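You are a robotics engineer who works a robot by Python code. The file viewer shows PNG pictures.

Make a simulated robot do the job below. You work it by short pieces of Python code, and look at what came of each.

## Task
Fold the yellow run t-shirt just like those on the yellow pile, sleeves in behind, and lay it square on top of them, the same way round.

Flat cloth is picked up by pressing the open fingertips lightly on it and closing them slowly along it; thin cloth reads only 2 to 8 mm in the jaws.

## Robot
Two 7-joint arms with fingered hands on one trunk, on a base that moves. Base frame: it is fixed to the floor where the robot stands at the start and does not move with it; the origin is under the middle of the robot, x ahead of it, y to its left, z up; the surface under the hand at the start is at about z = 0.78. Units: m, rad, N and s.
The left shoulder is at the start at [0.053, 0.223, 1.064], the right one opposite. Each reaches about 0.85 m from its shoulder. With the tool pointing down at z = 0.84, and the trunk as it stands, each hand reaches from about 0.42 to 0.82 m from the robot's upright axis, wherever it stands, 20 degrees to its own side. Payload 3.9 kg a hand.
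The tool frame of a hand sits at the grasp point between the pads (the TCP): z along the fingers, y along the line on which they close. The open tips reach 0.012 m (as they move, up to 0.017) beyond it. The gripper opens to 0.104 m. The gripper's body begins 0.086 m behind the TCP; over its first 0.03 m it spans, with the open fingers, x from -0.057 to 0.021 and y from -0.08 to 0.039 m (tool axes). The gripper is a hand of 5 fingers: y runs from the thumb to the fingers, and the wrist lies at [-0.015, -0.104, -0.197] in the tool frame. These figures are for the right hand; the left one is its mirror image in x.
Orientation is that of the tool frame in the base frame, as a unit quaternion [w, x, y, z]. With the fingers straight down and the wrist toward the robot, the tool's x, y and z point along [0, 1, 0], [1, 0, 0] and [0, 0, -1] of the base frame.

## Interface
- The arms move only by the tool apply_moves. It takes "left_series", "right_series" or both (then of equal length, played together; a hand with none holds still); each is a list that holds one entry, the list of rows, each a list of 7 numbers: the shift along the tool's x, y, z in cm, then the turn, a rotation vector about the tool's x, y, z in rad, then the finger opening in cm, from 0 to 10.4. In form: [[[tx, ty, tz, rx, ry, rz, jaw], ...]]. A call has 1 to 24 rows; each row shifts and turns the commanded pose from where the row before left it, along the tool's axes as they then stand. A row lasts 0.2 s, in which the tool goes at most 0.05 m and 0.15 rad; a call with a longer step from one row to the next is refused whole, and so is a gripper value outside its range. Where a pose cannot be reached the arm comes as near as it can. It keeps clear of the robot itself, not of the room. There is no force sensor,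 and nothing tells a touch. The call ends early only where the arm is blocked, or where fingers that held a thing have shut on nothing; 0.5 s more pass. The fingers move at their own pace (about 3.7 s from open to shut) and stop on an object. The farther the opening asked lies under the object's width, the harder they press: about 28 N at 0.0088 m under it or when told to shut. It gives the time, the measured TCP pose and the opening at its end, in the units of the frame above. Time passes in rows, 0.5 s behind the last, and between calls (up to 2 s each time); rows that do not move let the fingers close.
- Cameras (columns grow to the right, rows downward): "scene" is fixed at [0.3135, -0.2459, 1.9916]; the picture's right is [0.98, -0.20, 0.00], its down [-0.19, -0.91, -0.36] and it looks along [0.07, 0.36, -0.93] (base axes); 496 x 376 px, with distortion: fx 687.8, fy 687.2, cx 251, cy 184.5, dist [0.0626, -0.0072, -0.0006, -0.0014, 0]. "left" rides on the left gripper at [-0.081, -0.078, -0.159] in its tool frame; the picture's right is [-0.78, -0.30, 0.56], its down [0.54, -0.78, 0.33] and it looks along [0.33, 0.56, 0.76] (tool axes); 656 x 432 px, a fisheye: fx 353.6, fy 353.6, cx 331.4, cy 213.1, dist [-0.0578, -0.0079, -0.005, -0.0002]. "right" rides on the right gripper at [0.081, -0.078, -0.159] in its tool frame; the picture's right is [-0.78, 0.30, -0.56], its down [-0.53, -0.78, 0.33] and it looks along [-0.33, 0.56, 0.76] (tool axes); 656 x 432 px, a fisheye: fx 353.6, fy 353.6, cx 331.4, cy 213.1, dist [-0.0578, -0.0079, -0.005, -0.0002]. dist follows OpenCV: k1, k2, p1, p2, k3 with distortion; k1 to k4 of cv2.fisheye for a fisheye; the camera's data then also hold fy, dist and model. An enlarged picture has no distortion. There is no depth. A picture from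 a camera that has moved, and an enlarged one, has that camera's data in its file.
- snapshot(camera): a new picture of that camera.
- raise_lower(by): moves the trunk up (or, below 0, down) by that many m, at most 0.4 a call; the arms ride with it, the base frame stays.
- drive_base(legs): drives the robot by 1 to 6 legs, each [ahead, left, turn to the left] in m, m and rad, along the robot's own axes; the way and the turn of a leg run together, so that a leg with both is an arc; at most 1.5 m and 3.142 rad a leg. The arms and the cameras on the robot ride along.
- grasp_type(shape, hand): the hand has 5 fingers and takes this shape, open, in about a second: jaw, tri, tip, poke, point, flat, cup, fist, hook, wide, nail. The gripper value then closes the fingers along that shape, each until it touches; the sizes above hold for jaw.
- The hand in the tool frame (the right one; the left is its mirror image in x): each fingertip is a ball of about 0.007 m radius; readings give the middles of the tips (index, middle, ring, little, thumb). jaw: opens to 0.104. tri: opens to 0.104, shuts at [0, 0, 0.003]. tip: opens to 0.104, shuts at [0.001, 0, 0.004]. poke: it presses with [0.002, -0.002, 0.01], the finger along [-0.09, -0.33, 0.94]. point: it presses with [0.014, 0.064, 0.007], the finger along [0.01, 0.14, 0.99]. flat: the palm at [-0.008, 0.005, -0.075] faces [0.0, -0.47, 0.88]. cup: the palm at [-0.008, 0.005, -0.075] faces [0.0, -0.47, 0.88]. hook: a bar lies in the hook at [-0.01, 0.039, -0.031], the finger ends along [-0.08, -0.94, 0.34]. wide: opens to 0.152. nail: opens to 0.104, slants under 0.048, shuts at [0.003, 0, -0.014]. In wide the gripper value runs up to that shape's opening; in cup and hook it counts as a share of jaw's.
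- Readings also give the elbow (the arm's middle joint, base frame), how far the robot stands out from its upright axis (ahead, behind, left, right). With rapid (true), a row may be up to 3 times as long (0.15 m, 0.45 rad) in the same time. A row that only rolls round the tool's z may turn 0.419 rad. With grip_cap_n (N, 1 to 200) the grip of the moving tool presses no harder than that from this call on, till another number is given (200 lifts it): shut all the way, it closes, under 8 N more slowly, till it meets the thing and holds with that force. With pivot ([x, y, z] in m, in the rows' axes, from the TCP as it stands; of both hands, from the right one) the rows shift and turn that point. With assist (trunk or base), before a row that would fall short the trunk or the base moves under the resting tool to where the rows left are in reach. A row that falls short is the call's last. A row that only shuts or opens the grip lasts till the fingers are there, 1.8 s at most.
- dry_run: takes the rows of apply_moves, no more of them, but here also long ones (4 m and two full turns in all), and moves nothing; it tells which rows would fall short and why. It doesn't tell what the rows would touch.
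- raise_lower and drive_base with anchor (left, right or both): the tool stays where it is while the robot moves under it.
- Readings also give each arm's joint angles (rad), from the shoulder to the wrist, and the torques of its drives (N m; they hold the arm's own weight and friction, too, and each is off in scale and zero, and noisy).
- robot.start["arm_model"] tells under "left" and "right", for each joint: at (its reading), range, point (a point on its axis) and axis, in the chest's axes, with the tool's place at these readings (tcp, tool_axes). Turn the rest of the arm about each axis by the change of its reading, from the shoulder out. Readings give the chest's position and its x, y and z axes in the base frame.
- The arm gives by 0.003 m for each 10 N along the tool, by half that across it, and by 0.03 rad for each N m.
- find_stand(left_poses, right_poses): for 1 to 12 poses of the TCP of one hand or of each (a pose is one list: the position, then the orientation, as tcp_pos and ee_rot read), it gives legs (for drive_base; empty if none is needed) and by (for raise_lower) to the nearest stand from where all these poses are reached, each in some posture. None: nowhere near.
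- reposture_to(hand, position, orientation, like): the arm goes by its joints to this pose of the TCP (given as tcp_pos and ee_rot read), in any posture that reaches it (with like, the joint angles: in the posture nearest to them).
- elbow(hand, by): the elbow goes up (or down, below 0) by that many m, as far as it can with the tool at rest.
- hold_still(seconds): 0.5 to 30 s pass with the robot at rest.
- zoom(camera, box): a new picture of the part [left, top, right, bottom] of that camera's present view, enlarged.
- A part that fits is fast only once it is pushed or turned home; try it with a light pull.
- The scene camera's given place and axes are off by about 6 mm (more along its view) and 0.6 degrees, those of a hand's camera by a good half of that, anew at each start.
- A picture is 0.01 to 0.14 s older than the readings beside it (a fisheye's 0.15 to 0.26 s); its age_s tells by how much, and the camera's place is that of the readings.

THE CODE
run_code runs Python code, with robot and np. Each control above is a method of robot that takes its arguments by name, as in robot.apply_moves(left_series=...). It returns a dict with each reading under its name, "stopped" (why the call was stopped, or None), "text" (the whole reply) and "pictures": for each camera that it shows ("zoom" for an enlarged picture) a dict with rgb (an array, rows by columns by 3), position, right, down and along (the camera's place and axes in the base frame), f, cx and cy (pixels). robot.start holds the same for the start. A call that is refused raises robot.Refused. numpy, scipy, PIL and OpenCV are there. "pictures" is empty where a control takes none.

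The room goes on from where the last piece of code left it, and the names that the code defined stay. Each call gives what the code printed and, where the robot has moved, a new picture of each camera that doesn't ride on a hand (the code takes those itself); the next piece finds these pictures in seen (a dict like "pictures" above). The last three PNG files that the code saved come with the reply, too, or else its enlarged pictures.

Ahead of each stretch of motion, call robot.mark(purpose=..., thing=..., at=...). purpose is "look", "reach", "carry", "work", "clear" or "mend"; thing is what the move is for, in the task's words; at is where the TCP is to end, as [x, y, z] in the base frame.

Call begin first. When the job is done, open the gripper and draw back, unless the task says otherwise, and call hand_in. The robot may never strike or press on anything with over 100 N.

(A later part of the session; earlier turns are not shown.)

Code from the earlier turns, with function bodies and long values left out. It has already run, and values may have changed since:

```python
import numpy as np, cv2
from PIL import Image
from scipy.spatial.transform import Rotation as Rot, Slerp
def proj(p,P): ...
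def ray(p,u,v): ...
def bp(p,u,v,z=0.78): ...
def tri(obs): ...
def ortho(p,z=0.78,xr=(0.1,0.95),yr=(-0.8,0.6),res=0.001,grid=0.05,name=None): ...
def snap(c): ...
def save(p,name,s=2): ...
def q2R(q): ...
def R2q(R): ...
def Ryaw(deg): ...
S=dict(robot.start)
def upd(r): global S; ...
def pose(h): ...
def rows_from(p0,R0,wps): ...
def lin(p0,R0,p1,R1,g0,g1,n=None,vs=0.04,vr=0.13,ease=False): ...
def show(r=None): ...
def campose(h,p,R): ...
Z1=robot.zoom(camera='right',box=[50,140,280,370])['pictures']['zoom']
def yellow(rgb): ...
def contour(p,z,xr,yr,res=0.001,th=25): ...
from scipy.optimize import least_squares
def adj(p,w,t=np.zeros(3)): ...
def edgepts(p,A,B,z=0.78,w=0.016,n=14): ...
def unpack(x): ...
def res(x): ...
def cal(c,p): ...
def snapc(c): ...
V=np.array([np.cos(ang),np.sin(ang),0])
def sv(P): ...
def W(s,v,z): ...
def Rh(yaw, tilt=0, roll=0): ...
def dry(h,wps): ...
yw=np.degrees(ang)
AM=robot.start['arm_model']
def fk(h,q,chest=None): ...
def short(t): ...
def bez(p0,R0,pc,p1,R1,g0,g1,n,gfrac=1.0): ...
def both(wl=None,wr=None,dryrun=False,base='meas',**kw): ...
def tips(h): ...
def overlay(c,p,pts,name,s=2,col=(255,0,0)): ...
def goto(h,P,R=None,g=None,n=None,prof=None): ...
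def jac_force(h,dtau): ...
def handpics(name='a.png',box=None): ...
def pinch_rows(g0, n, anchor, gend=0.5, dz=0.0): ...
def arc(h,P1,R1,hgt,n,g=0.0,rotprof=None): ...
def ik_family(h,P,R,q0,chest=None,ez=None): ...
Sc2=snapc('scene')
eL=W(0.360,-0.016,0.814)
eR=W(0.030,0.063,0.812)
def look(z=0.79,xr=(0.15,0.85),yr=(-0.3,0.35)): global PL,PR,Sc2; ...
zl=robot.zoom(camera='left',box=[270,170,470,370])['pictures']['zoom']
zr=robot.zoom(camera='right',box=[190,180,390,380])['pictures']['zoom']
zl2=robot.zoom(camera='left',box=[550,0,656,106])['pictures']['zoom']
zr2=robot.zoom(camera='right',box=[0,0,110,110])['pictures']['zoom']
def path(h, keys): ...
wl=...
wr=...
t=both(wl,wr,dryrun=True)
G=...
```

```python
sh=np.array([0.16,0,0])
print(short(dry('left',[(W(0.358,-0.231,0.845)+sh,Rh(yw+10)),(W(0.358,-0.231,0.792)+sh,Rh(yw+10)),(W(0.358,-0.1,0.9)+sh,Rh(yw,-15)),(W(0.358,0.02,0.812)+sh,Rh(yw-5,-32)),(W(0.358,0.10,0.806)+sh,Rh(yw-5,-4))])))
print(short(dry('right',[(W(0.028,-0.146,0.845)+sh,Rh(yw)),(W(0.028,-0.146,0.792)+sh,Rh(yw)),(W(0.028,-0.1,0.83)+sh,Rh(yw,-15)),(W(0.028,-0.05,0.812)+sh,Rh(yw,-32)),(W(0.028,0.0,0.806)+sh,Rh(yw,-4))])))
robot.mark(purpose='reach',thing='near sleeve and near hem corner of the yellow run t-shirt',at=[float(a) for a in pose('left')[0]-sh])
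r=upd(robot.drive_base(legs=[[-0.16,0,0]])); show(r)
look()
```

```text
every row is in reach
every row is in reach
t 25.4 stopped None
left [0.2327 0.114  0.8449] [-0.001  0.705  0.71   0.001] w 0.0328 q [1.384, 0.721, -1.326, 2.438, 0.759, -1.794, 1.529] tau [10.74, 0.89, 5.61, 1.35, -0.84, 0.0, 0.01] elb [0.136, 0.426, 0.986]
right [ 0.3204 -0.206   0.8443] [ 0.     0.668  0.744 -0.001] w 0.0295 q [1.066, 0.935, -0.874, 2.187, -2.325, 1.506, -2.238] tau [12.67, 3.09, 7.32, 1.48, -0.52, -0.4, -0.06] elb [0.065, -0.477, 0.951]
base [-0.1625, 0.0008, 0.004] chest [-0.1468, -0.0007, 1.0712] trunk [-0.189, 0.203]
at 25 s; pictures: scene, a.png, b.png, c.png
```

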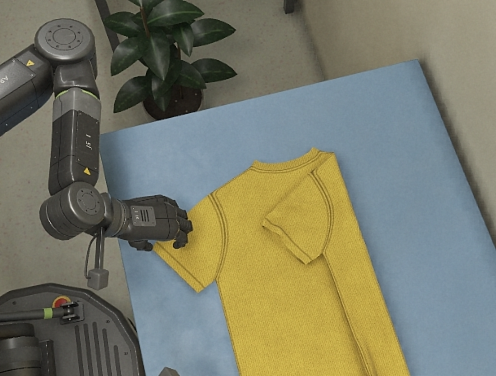

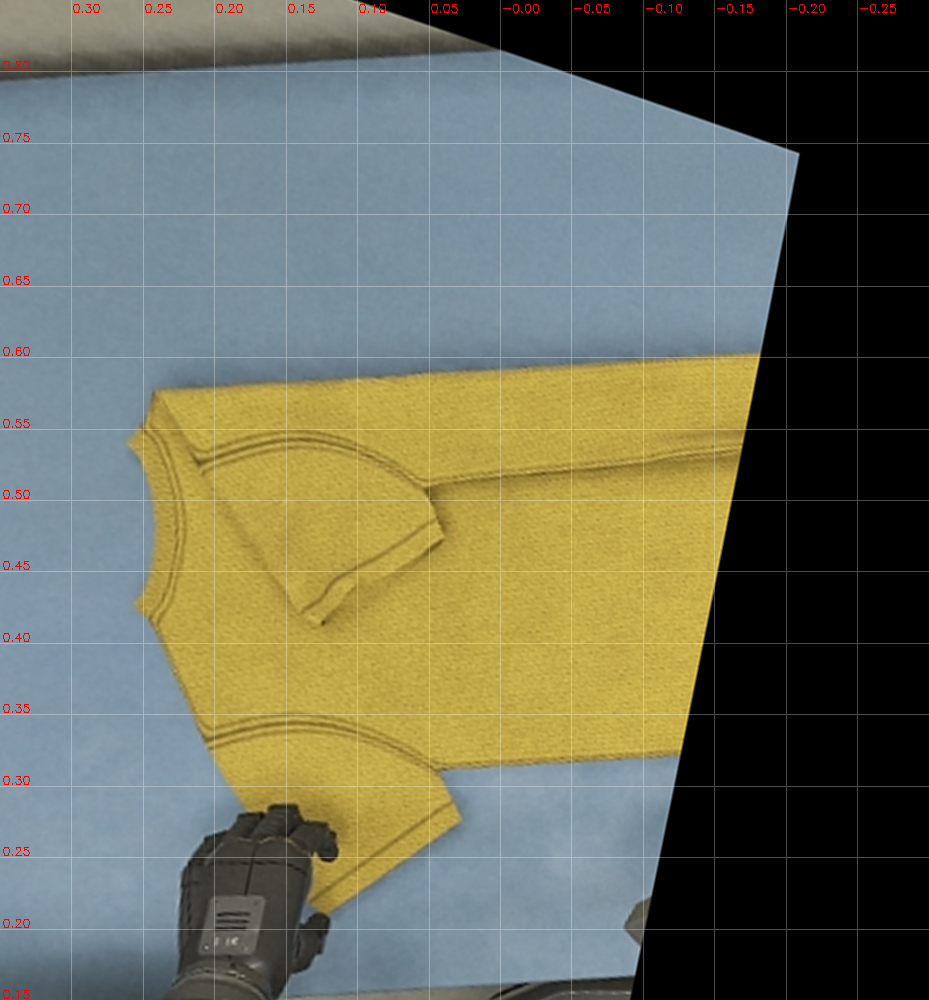

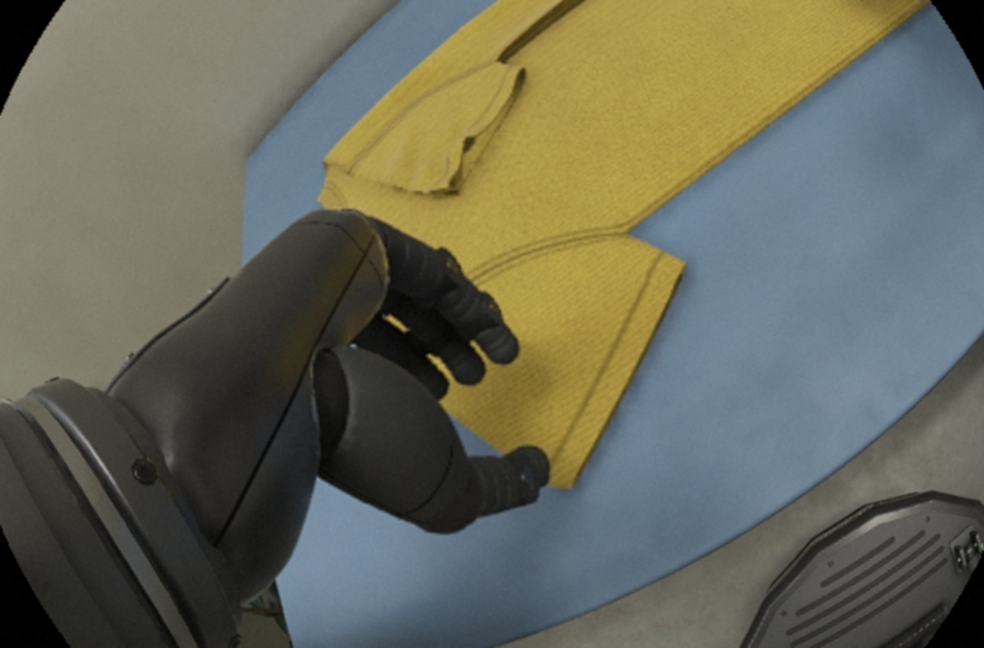

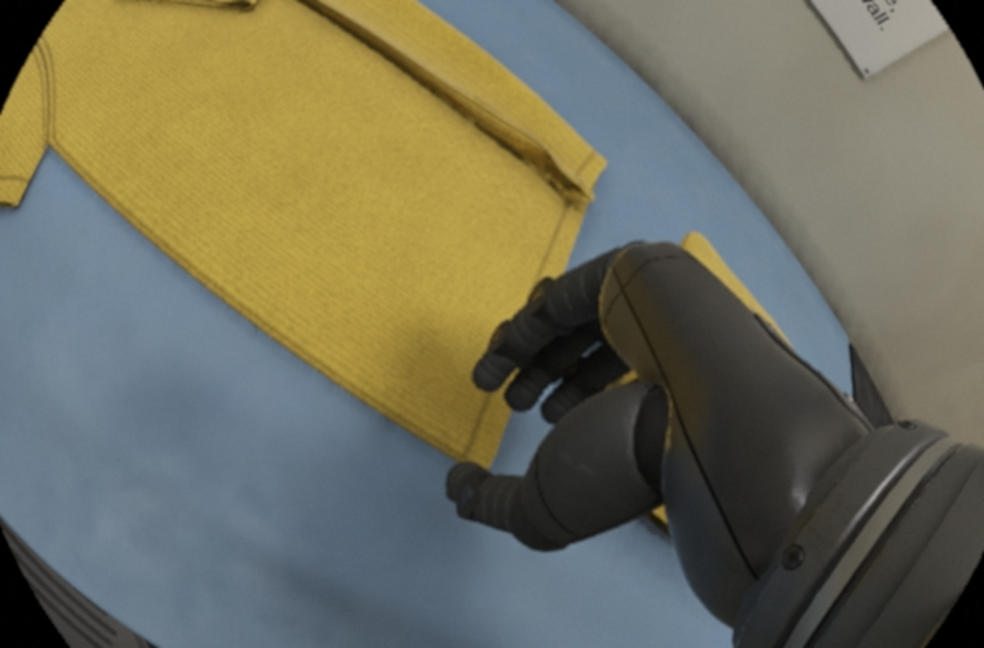

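```python
for nm,p in (('scene',Sc2),('L',PL),('R',PR)):
    print(nm,[sv(q).tolist() for q in contour(p,0.784,(0.1,0.85),(-0.27,0.4))[0]])
zr=robot.zoom(camera='right',box=[290,50,430,190])['pictures']['zoom']
zl=robot.zoom(camera='left',box=[220,20,360,160])['pictures']['zoom']
Image.fromarray(np.hstack([zl['rgb'],zr['rgb']])).save('a.png')
ortho(PR,z=0.786,xr=(0.25,0.7),yr=(-0.35,0.15),res=0.0006,name='b.png')
```

```text
scene [[0.0501, 0.1048], [0.4761, 0.1009], [0.4843, 0.0803], [0.495, 0.0699], [0.4818, 0.0381], [0.4794, 0.0109], [0.4856, -0.0258], [0.4978, -0.0461], [0.4847, -0.0619], [0.458, -0.1356], [0.4293, -0.1924], [0.4145, -0.1963], [0.4092, -0.1916], [0.3953, -0.1924], [0.3879, -0.2038], [0.3731, -0.2067], [0.3666, -0.2151], [0.3652, -0.2262], [0.3717, -0.2349], [0.3845, -0.2301], [0.3882, -0.2599], [0.3836, -0.2662], [0.3748, -0.2697], [0.2791, -0.2103], [0.2922, -0.1774], [0.289, -0.1736], [0.1217, -0.1735]]
L [[0.4734, 0.1128], [0.4765, 0.0779], [0.4893, 0.0636], [0.4825, 0.0432], [0.447, -0.0], [0.3992, -0.089], [0.3879, -0.1017], [0.3827, -0.133], [0.3731, -0.1556], [0.3702, -0.1919], [0.3765, -0.1975], [0.3891, -0.1898], [0.395, -0.1714], [0.3932, -0.1915], [0.3985, -0.1962], [0.4074, -0.1937], [0.4187, -0.166], [0.4254, -0.1606], [0.4176, -0.1811], [0.4274, -0.1935], [0.4019, -0.2371], [0.3824, -0.2452], [0.381, -0.2563], [0.3854, -0.2631], [0.3758, -0.2697], [0.2791, -0.2093], [0.2933, -0.1784], [0.289, -0.1736], [0.0114, -0.173], [0.0781, -0.131], [0.1396, -0.0703], [0.2058, 0.0298], [0.2486, 0.1195], [0.438, 0.1187]]
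R [[-0.0013, 0.1107], [0.2076, 0.1191], [0.2598, 0.032], [0.2438, 0.0311], [0.262, 0.0291], [0.289, -0.0043], [0.3325, -0.0458], [0.4106, -0.0963], [0.3496, -0.1831], [0.2904, -0.2146], [0.2779, -0.2073], [0.2899, -0.1726], [0.0325, -0.1728], [0.0022, -0.1685], [0.0013, -0.1365], [0.0097, -0.127], [0.0067, -0.1102], [0.0171, -0.1326], [0.0261, -0.1331], [0.0308, -0.1278], [0.0266, -0.09], [0.0175, -0.0715], [0.0151, -0.0486], [0.001, -0.0294]]
at 25 s; pictures: a.png, b.png
```

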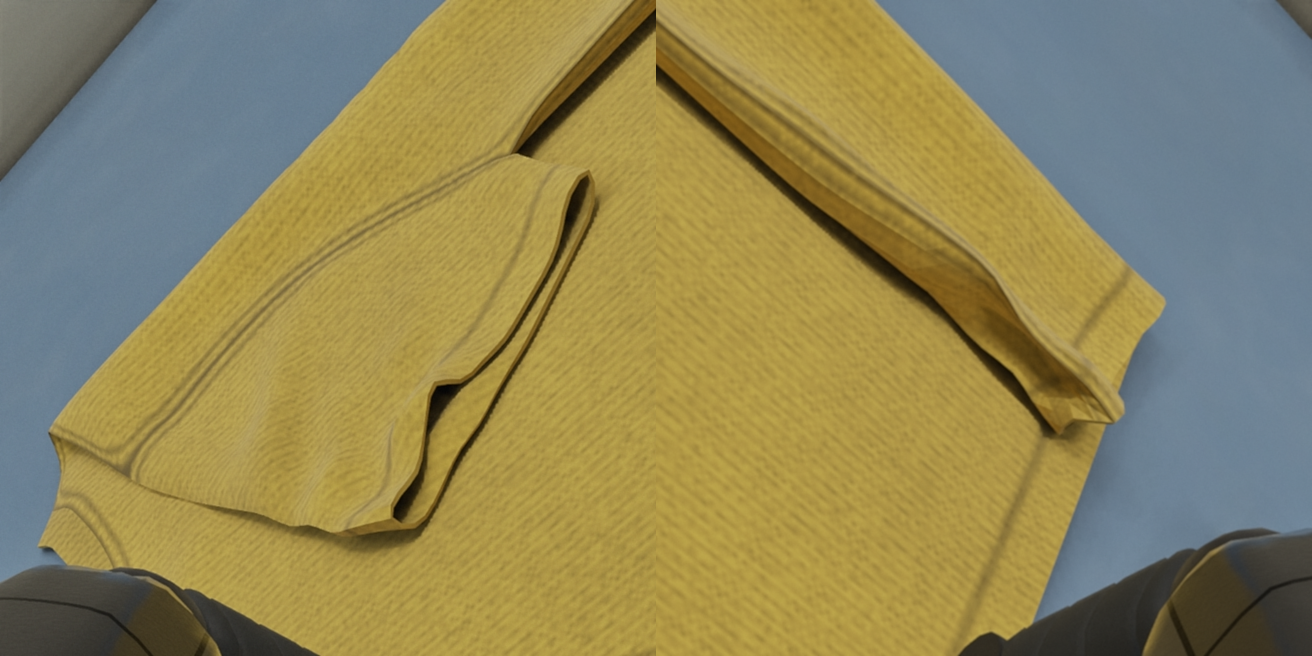

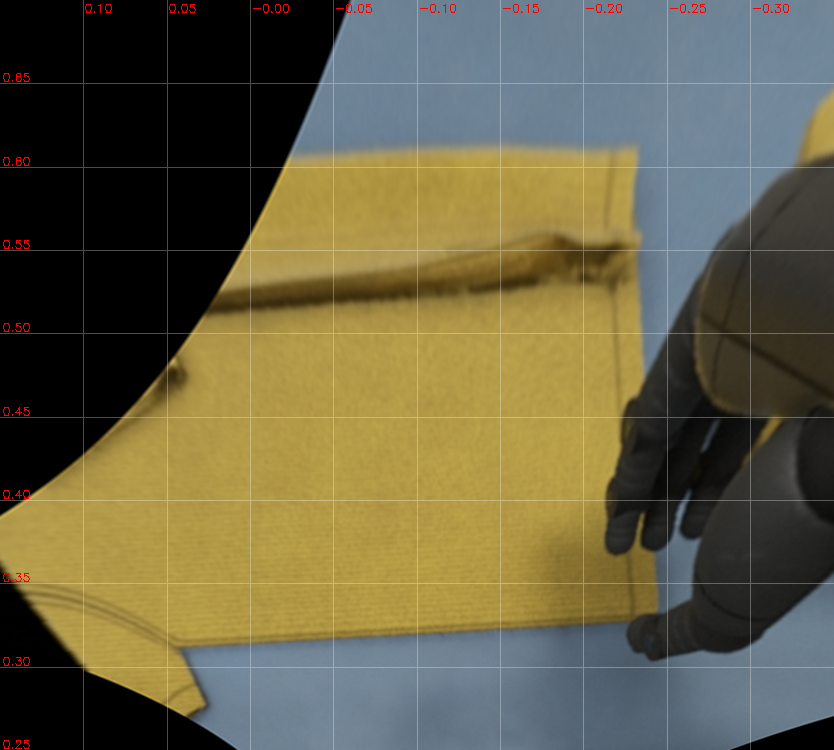

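```python
tL=W(0.363,-0.228,0.7908); tR=W(0.027,-0.146,0.7908)
def land(h,P,R,g,n=7):
    p,R0=pose(h); P=np.array(P); w=(R0.inv()*R).as_rotvec(); out=[]
    fz=np.interp(np.arange(1,n+1)/n,[0,0.15,0.45,0.72,0.86,1],[0,0.08,0.5,0.86,0.95,1]); fx=np.interp(np.arange(1,n+1)/n,[0,0.3,0.58,1],[0,0.62,1,1])
    for a,b in zip(fx,fz):
        Q=p+(P-p)*a; Q[2]=p[2]+(P[2]-p[2])*b; out.append((Q,R0*Rot.from_rotvec(w*a),G[h]+(g-G[h])*min(1,a*2)))
    return out
wl=land('left',tL,Rh(yw+12),3.4); wr=land('right',tR,Rh(yw),3.0)
t=both(wl,wr,dryrun=True); print(short(t))
tau0={h:np.array(S[h+'_joint torques']) for h in G}
if t.startswith('every'):
    robot.mark(purpose='reach',thing='near sleeve and near hem corner of the yellow run t-shirt',at=[float(a) for a in tL])
    r=both(wl,wr); show(r)
    for h in G: print(h,np.round(tips(h),4).tolist(),jac_force(h,np.array(S[h+'_joint torques'])-tau0[h])[1])
    handpics()
```

```text
every row is in reach
t 27.2 stopped None
left [0.2532 0.1126 0.7928] [0.    0.606 0.795 0.001] w 0.0331 q [1.342, 0.632, -1.478, 2.299, 0.621, -1.848, 1.777] tau [10.48, 0.68, 4.38, 1.45, -0.2, 0.05, -0.07] elb [0.147, 0.401, 0.967]
right [ 0.3547 -0.2178  0.7933] [0.001 0.685 0.728 0.001] w 0.0288 q [0.997, 0.902, -0.925, 2.032, -2.436, 1.372, -2.257] tau [10.31, 3.26, 5.95, 1.31, -0.09, -0.16, -0.06] elb [0.063, -0.469, 0.933]
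base [-0.1624, 0.0008, 0.004] chest [-0.1478, -0.0007, 1.0714] trunk [-0.189, 0.203]
left [[0.278, 0.1134, 0.7887], [0.2724, 0.1296, 0.7887], [0.2681, 0.1457, 0.792], [0.2672, 0.1613, 0.8055], [0.2286, 0.1062, 0.7901]] [ 1.25352334 -0.0114444   1.34248293]
right [[0.3753, -0.2111, 0.7888], [0.3777, -0.2271, 0.7896], [0.3794, -0.2432, 0.7933], [0.3815, -0.2592, 0.8057], [0.333, -0.2188, 0.7911]] [1.74454994 0.15853553 3.46405288]
at 27 s; pictures: scene, a.png
```

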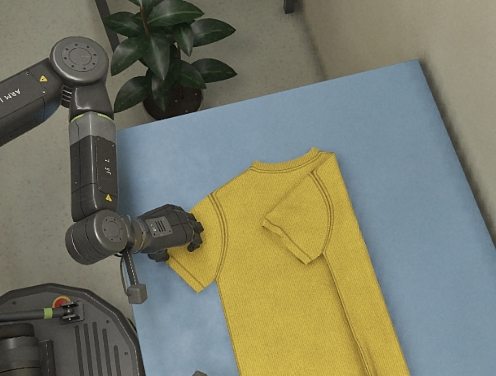

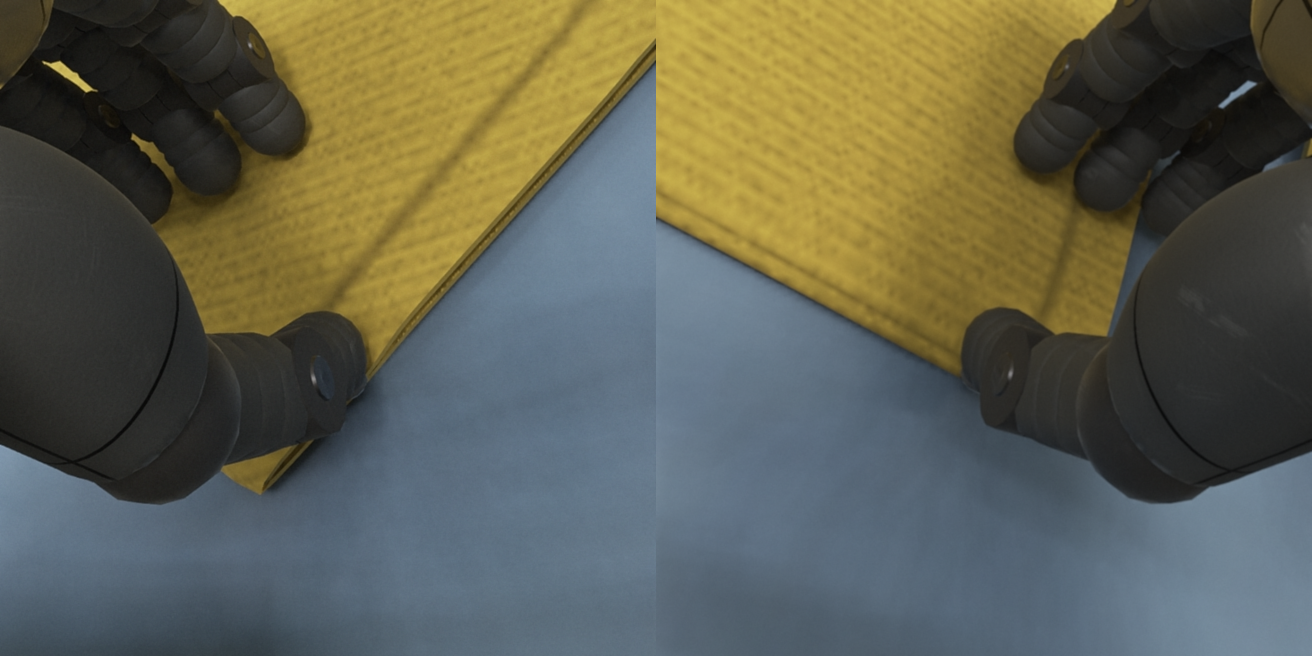

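```python
robot.mark(purpose='work',thing='pinch the near edge of the yellow run t-shirt',at=[float(a) for a in pose('left')[0]+0.0145*V])
def pr2(g0,rx,dz=0.0,anchor=1,n=7):
    rows=pinch_rows(g0,n,anchor,dz=-np.sin(abs(rx))*anchor*np.sign(rx)*(g0-0.5)/2*1.0)
    return [[0,0,dz,rx,0,0,g0]]+rows
L=pr2(3.4,-0.035,0.04); Rr=pr2(3.0,-0.045,0.04)
# check that the path stays level
for h,rows in (('left',L),('right',Rr)):
    p,R=pose(h)
    for q in rows: p=p+R.apply(np.array(q[:3])/100); R=R*Rot.from_rotvec(q[3:6])
    print(h,p-pose(h)[0])
r=upd(robot.apply_moves(left_series=[L],right_series=[Rr])); show(r)
G={'left':0.,'right':0.}
for h in G: print(h,S[h+'_fingertips'],sv(pose(h)[0]),jac_force(h,np.array(S[h+'_joint torques'])-tau0[h])[1])
handpics('b.png')
Sc2=snapc('scene'); print([sv(q).tolist() for q in contour(Sc2,0.786,(0.1,0.85),(-0.27,0.4))[0]])
PR=snapc('right'); print([sv(q).tolist() for q in contour(PR,0.786,(0.1,0.85),(-0.27,0.4))[0]])
```

```text
left [ 0.01399069  0.00384525 -0.0003766 ]
right [ 0.01249057  0.00076089 -0.00036404]
t 30.1 stopped None
left [0.2679 0.1161 0.7928] [0.012 0.606 0.795 0.014] w 0.0032 q [1.346, 0.642, -1.485, 2.274, 0.579, -1.822, 1.754] tau [10.23, 1.1, 4.28, 1.23, -0.33, -0.32, -0.12] elb [0.146, 0.404, 0.968]
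right [ 0.3678 -0.2173  0.7929] [0.017 0.685 0.728 0.018] w 0.0043 q [0.99, 0.892, -0.929, 2.014, -2.487, 1.328, -2.253] tau [9.55, 3.62, 5.56, 1.83, 0.13, -0.09, -0.11] elb [0.064, -0.468, 0.93]
base [-0.1624, 0.0008, 0.004] chest [-0.1477, -0.0012, 1.0712] trunk [-0.189, 0.203]
left [[-0.0009, 0.0135, 0.0059], [0.0122, 0.0038, 0.0004], [0.0273, 0.0031, 0.0007], [0.0433, 0.0056, -0.0123], [-0.0023, 0.0026, -0.0021]] [ 0.3655 -0.2133] [ 1.11874996 -0.97807667  1.70762525]
right [[0.0063, 0.0098, 0.0037], [-0.0109, 0.0082, 0.0029], [-0.0268, 0.0038, 0.0003], [-0.0426, 0.0056, -0.0118], [0.0009, -0.0014, -0.0005]] [ 0.0268 -0.1332] [4.63086365 0.64575941 3.0056522 ]
[[0.0493, 0.1017], [0.4713, 0.0966], [0.4828, 0.0722], [0.4924, 0.0628], [0.4809, 0.0371], [0.4765, 0.0098], [0.4796, -0.0261], [0.4932, -0.0534], [0.4801, -0.0692], [0.4335, -0.1791], [0.4239, -0.1847], [0.4094, -0.1775], [0.3643, -0.1772], [0.3514, -0.196], [0.3528, -0.2199], [0.3229, -0.2227], [0.2834, -0.215], [0.2872, -0.1777], [0.1968, -0.1741], [0.1191, -0.1646]]
[[-0.0043, 0.1106], [0.1575, 0.1191], [0.2088, 0.03], [0.1298, 0.0283], [0.2131, 0.0252], [0.2697, -0.0345], [0.3279, -0.0702], [0.282, -0.14], [0.226, -0.1754], [0.1343, -0.1667], [0.0379, -0.1454], [0.0313, -0.1368], [0.0316, -0.1247], [0.0396, -0.1233], [0.0361, -0.0994], [0.0249, -0.0781], [0.023, -0.0631], [-0.0002, -0.0274], [0.0009, 0.0397], [-0.0053, 0.0594], [0.0004, 0.0648]]
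at 31 s; pictures: scene, b.png
```

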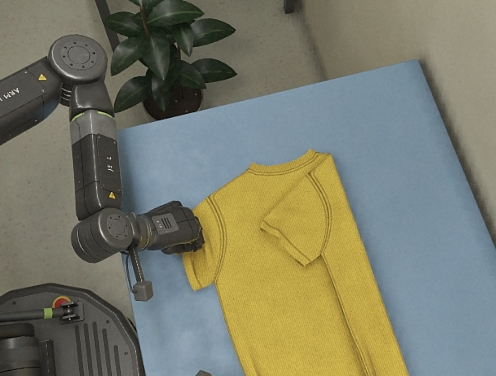

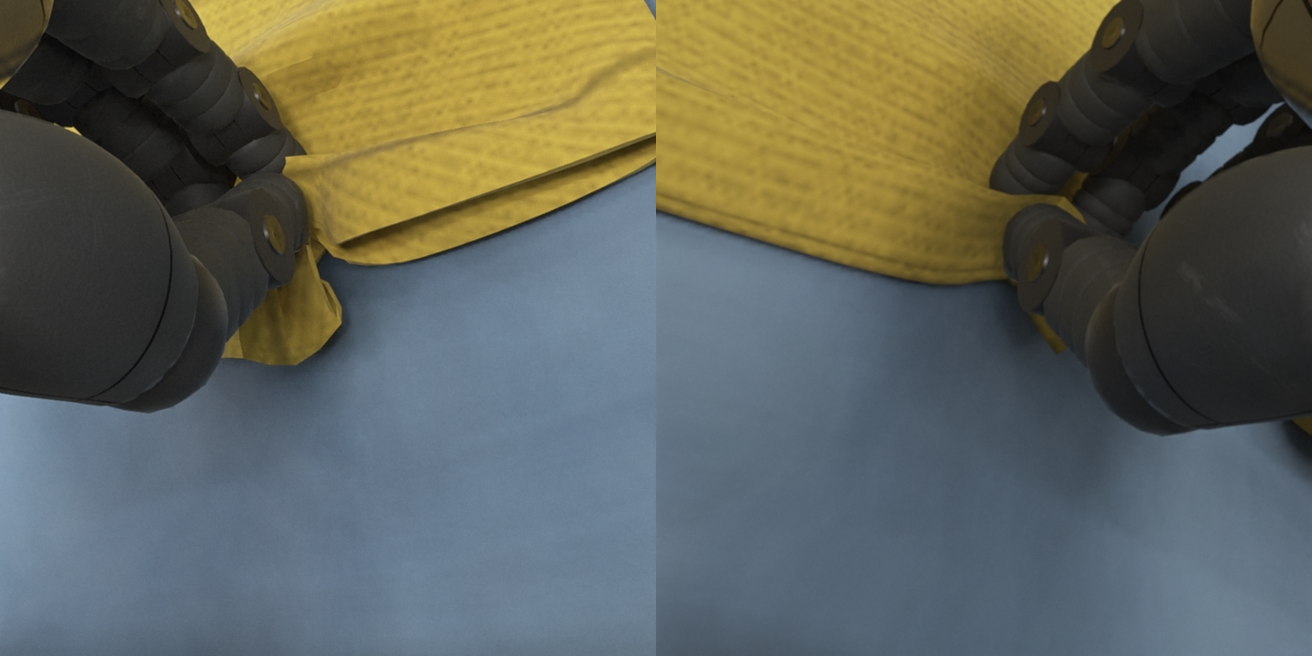

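```python
def swivel_track(h,wps,chest=None,q0=None,verbose=True,step=2):
    # least-norm tracking from the present posture: a guess at joints and elbow
    lo,hi=np.array(AM[h]['range']).T; q=np.array(q0 if q0 is not None else S[h+'_joint angles'],float); out=[]
    for k,wp in enumerate(wps):
        P,R=wp[0],wp[1]; qp=q.copy()
        def f(x):
            p,Rr,pts=fk(h,x,chest); return np.r_[(p-P)*10,(Rr.inv()*R).as_rotvec(),0.01*(x-qp)]
        q=least_squares(f,qp,method='lm').x; pts=fk(h,q,chest)[2]; m=np.minimum(q-lo,hi-q)
        out.append((q.copy(),pts))
        if verbose and (k%step==step-1 or k==len(wps)-1): print(h,k,np.round(q,2),'elb',np.round(pts[3],3),'wr',np.round(pts[5],3),'margin',round(m.min(),2),'j',m.argmin()+1)
    return out
eL=W(0.364,0.008,0.820); eR=W(0.027,-0.068,0.812)
wl=arc('left',eL,Rh(yw-4,-30),0.088,14); wr=arc('right',eR,Rh(yw,-30),0.026,14)
swivel_track('left',wl,step=4); swivel_track('right',wr,step=4)
t=both(wl,wr,dryrun=True); print(short(t))
```

```text
left 3 [ 1.49  0.65 -1.31  2.11  0.92 -1.78  1.51] elb [0.156 0.404 1.01 ] wr [0.218 0.113 1.068] margin 0.23 j 6
left 7 [ 1.59  0.5  -1.24  1.52  1.12 -1.67  1.03] elb [0.184 0.362 1.037] wr [0.363 0.13  1.113] margin 0.33 j 6
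left 11 [ 1.6   0.24 -1.26  0.84  1.19 -1.55  0.57] elb [0.21  0.282 1.035] wr [0.476 0.141 1.069] margin 0.45 j 6
left 13 [ 1.59  0.14 -1.26  0.6   1.21 -1.52  0.41] elb [0.214 0.25  1.031] wr [0.497 0.143 1.043] margin 0.49 j 6
right 3 [ 1.12  0.81 -0.92  1.88 -2.31  1.47 -2.36] elb [ 0.094 -0.451  0.942] wr [ 0.293 -0.237  1.022] margin 0.54 j 6
right 7 [ 1.27  0.66 -0.94  1.57 -2.17  1.61 -2.51] elb [ 0.138 -0.412  0.959] wr [ 0.365 -0.232  1.048] margin 0.4 j 6
right 11 [ 1.35  0.52 -0.97  1.24 -2.11  1.67 -2.65] elb [ 0.168 -0.372  0.971] wr [ 0.426 -0.229  1.041] margin 0.33 j 6
right 13 [ 1.37  0.48 -0.98  1.14 -2.09  1.69 -2.69] elb [ 0.176 -0.359  0.974] wr [ 0.442 -0.228  1.035] margin 0.31 j 7
every row is in reach
at 31 s; pictures: scene
```

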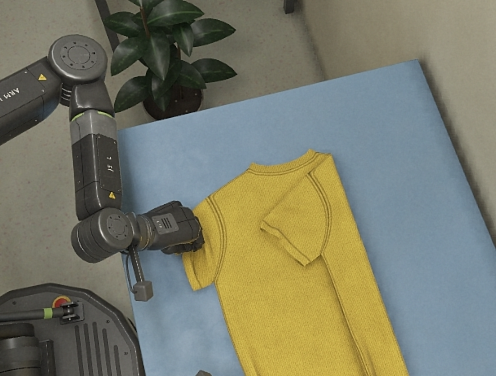

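```python
robot.mark(purpose='work',thing='fold the near side and sleeve of the yellow run t-shirt in',at=[float(a) for a in eL])
r=both(wl,wr); show(r)
look()
print([sv(q).tolist() for q in contour(Sc2,0.787,(0.1,0.85),(-0.27,0.4))[0]])
print([sv(q).tolist() for q in contour(PR,0.787,(0.1,0.85),(-0.27,0.4))[0]])
```

```text
t 34.6 stopped None
left [0.4884 0.1274 0.8179] [-0.184  0.687  0.679 -0.18 ] w 0.0 q [1.585, 0.169, -1.267, 0.668, 1.21, -1.524, 0.454] tau [19.53, 0.52, 4.17, 1.97, -0.13, 0.14, -0.02] elb [0.214, 0.261, 1.029]
right [ 0.4328 -0.2136  0.8093] [-0.177  0.662  0.703 -0.191] w 0.0014 q [1.37, 0.494, -0.998, 1.164, -2.079, 1.689, -2.679] tau [18.84, 0.7, 6.9, 2.76, -0.09, -0.16, -0.09] elb [0.175, -0.362, 0.976]
base [-0.1624, 0.0008, 0.004] chest [-0.1451, -0.0008, 1.0717] trunk [-0.189, 0.203]
[[0.0493, 0.1017], [0.3611, 0.0981], [0.3548, 0.0677], [0.3499, 0.0664], [0.3363, 0.0756], [0.3153, 0.0583], [0.321, 0.0466], [0.3316, 0.0373], [0.35, 0.0484], [0.3496, 0.0203], [0.3665, 0.0063], [0.3733, 0.0097], [0.3827, 0.0032], [0.3893, 0.0096], [0.4005, 0.0073], [0.4075, 0.0247], [0.4187, 0.0204], [0.4263, 0.0288], [0.4573, 0.0116], [0.4875, -0.0587], [0.4678, -0.0979], [0.1023, -0.1005], [0.0854, -0.0344], [0.1135, -0.0347], [0.1322, -0.0467], [0.1412, -0.0461], [0.153, -0.0264], [0.133, -0.0095], [0.123, -0.0101], [0.1146, -0.0207], [0.0816, -0.0216]]
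[[-0.0038, 0.1026], [0.1013, 0.1038], [0.1512, 0.0556], [0.191, 0.0269], [0.258, -0.0062], [0.3071, -0.0223], [0.2997, -0.0838], [0.2746, -0.1004], [-0.0029, -0.0997], [-0.0016, -0.0876], [0.0181, -0.0815], [0.0241, -0.0651], [0.0489, -0.0606], [0.0367, -0.0583], [0.0324, -0.0185], [0.0042, 0.0339], [-0.0042, 0.0404], [0.0009, 0.0568]]
at 35 s; pictures: scene, a.png, b.png, c.png
```

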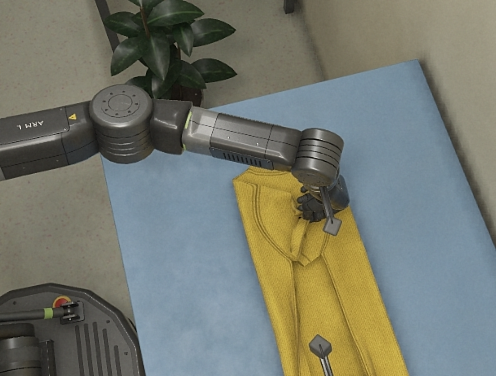

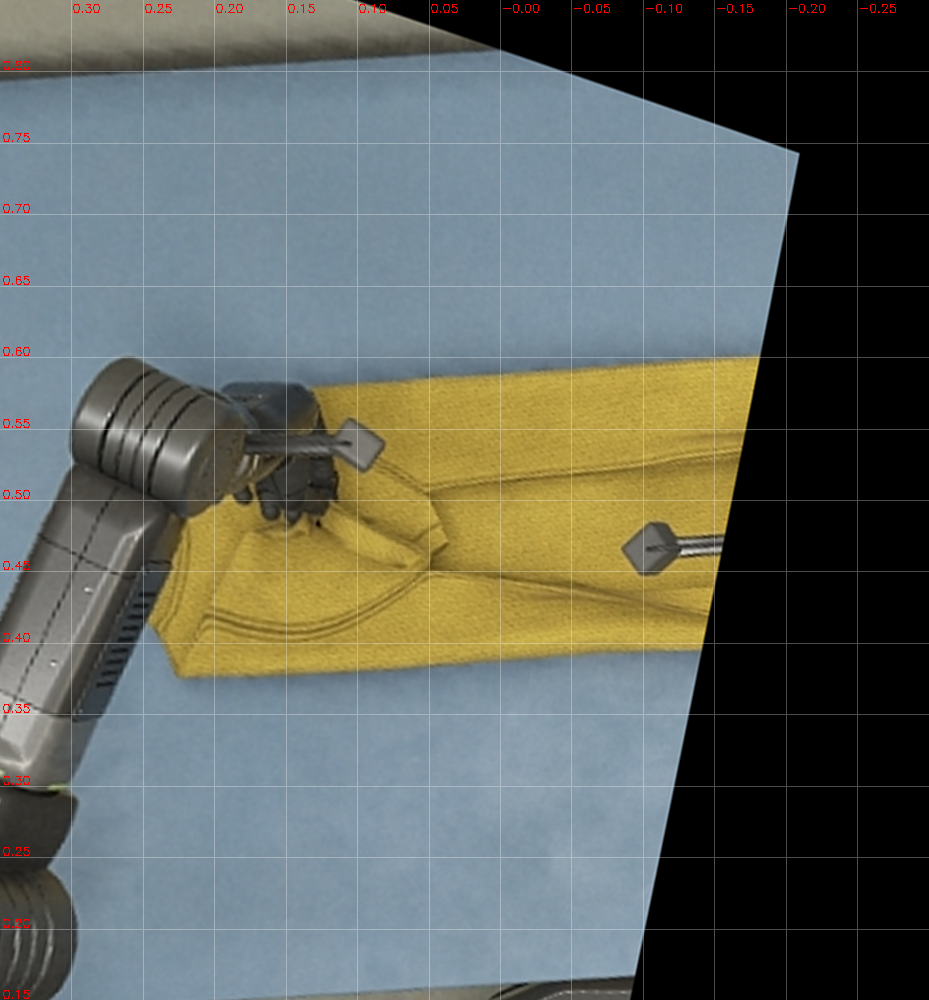

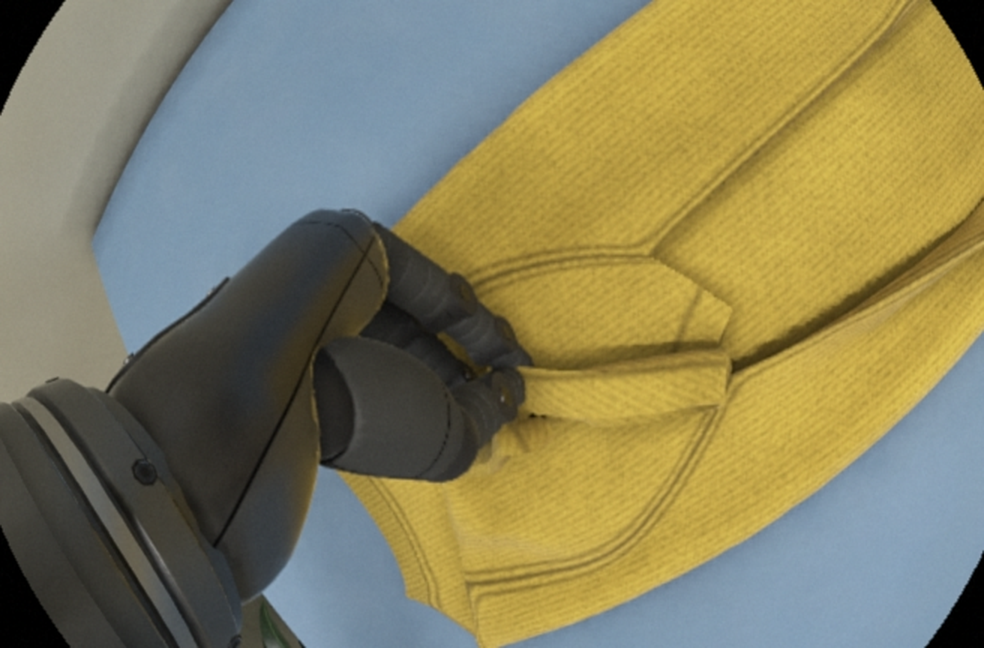

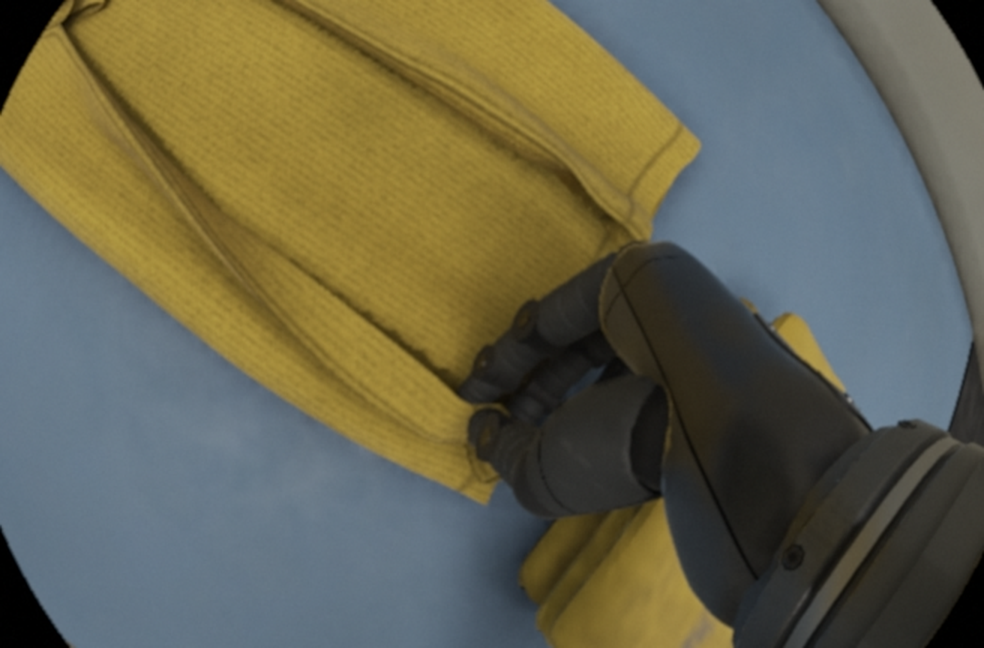

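```python
a=W(0.364,0.019,0.816); b=W(0.027,-0.056,0.809)
wl=goto('left',a,Rh(yw-4,-30),n=2); wr=goto('right',b,Rh(yw,-30),n=2)
for g in (0.8,1.4,2.0):
    wl.append((a,Rh(yw-4,-30),g)); wr.append((b,Rh(yw,-30),g))
def cont(w,keys):
    p,R,g=w[-1]
    for P,R1,g1,n in keys:
        w=w+lin(p,R,P,R1,g,g1,n=n); p,R,g=np.array(P),R1,g1
    return w
wl=cont(wl,[(W(0.362,0.036,0.812),Rh(yw-4,-10),2.4,3),(W(0.358,0.082,0.812),Rh(yw-4,3),2.4,3),(W(0.355,0.10,0.85),Rh(yw-4,3),2.4,2)])
wr=cont(wr,[(W(0.028,-0.040,0.805),Rh(yw,-10),2.4,3),(W(0.028,0.000,0.805),Rh(yw,3),2.4,3),(W(0.028,0.012,0.85),Rh(yw,3),2.4,2)])
t=both(wl,wr,dryrun=True); print(short(t))
if t.startswith('every'):
    robot.mark(purpose='work',thing='lay the near flap of the yellow run t-shirt down',at=[float(x) for x in wl[-1][0]])
    r=both(wl,wr); show(r); G={'left':2.4,'right':2.4}
    look()
    print([sv(q).tolist() for q in contour(Sc2,0.787,(0.1,0.85),(-0.27,0.4))[0]])
    print([sv(q).tolist() for q in contour(PR,0.787,(0.1,0.85),(-0.27,0.4))[0]])
```

```text
every row is in reach
t 39.6 stopped None
left [0.5809 0.1242 0.8503] [0.019 0.709 0.705 0.015] w 0.022 q [1.564, 0.29, -1.302, 0.937, 0.899, -1.096, 0.695] tau [19.0, -0.37, 5.6, 1.5, -0.56, 0.74, -0.04] elb [0.206, 0.299, 1.022]
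right [ 0.513  -0.2076  0.8499] [0.016 0.686 0.728 0.02 ] w 0.0212 q [1.309, 0.599, -0.962, 1.415, -2.363, 1.274, -2.541] tau [17.95, 0.69, 7.8, 2.59, -0.47, -0.67, -0.02] elb [0.154, -0.3929, 0.965]
base [-0.1624, 0.0008, 0.004] chest [-0.1451, -0.0008, 1.0714] trunk [-0.189, 0.203]
[[0.0493, 0.1017], [0.3611, 0.0981], [0.3702, 0.0786], [0.3865, 0.0736], [0.4013, 0.0784], [0.4069, 0.0678], [0.3575, 0.0568], [0.3449, 0.0661], [0.3273, 0.059], [0.3171, 0.0454], [0.3262, 0.0269], [0.3334, 0.0243], [0.4132, 0.0471], [0.4348, 0.0033], [0.4594, -0.0233], [0.4696, -0.0257], [0.4895, -0.0576], [0.4792, -0.0702], [0.4706, -0.0938], [0.4637, -0.0962], [0.1012, -0.0976], [0.0944, -0.0689], [0.143, -0.0771], [0.1559, -0.0573], [0.1286, -0.0369], [0.1182, -0.0465], [0.0869, -0.0433]]
[[-0.0014, -0.0746], [0.0002, -0.0505], [-0.0055, -0.0388], [0.0001, -0.0314], [0.0, 0.0036], [0.0074, 0.0141], [-0.0024, 0.0446], [0.0017, 0.0588], [0.0116, 0.0614], [0.0153, 0.0676], [0.0091, 0.1033], [0.2905, 0.1049], [0.387, 0.1006], [0.3411, 0.0298], [0.2762, -0.0081], [0.2513, -0.0286], [0.2155, -0.0668], [0.1963, -0.097], [0.052, -0.0965]]
at 40 s; pictures: scene, a.png, b.png, c.png
```

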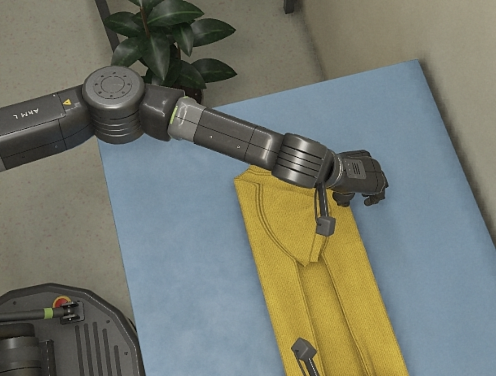

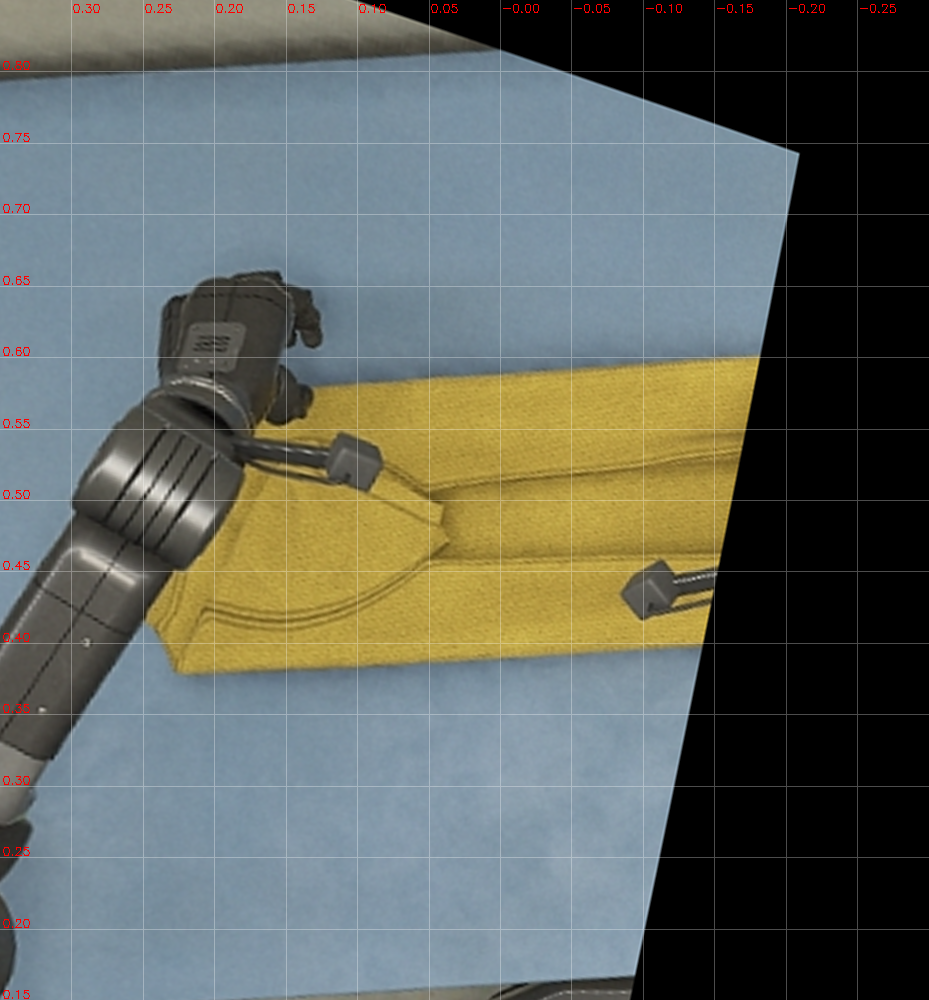

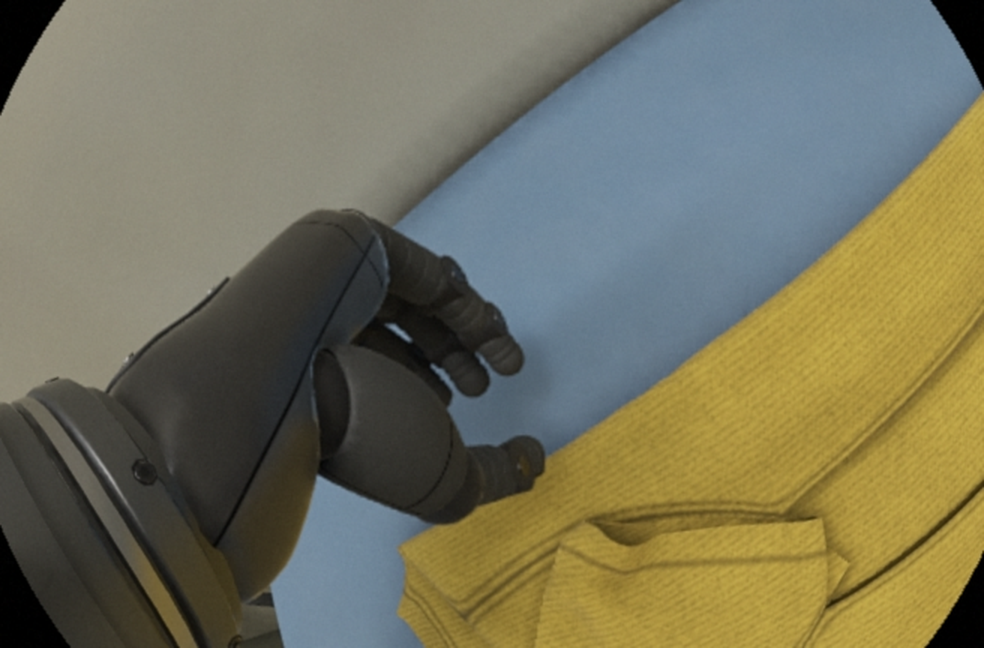

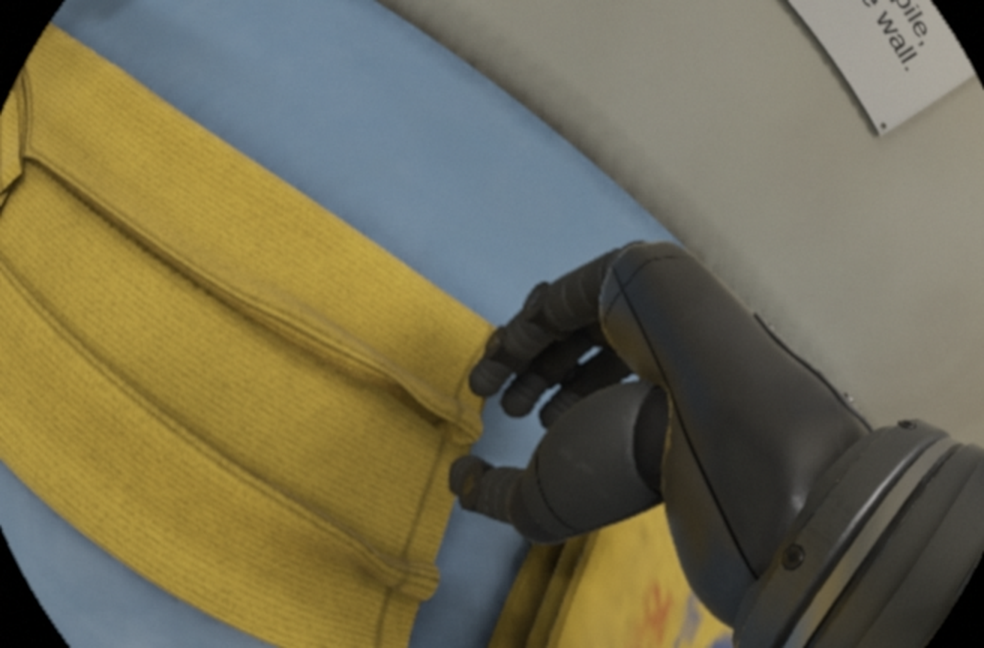

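```python
Z4=cal('right',robot.zoom(camera='right',box=[300,280,500,432])['pictures']['zoom'])
Z1c=cal('right',Z1)
ims=[]
for z in (0.828,0.835,0.842):
    a=ortho(Z4,z=z,xr=(0.42,0.58),yr=(-0.45,-0.22),res=0.0005,grid=0.02); b=ortho(Z1c,z=z,xr=(0.42,0.58),yr=(-0.45,-0.22),res=0.0005,grid=0.02)
    ims.append(np.hstack([a,b]))
Image.fromarray(np.vstack(ims)).save('a.png'); save(Z4,'b.png',1.3)
```

```text
at 40 s; pictures: a.png, b.png
```

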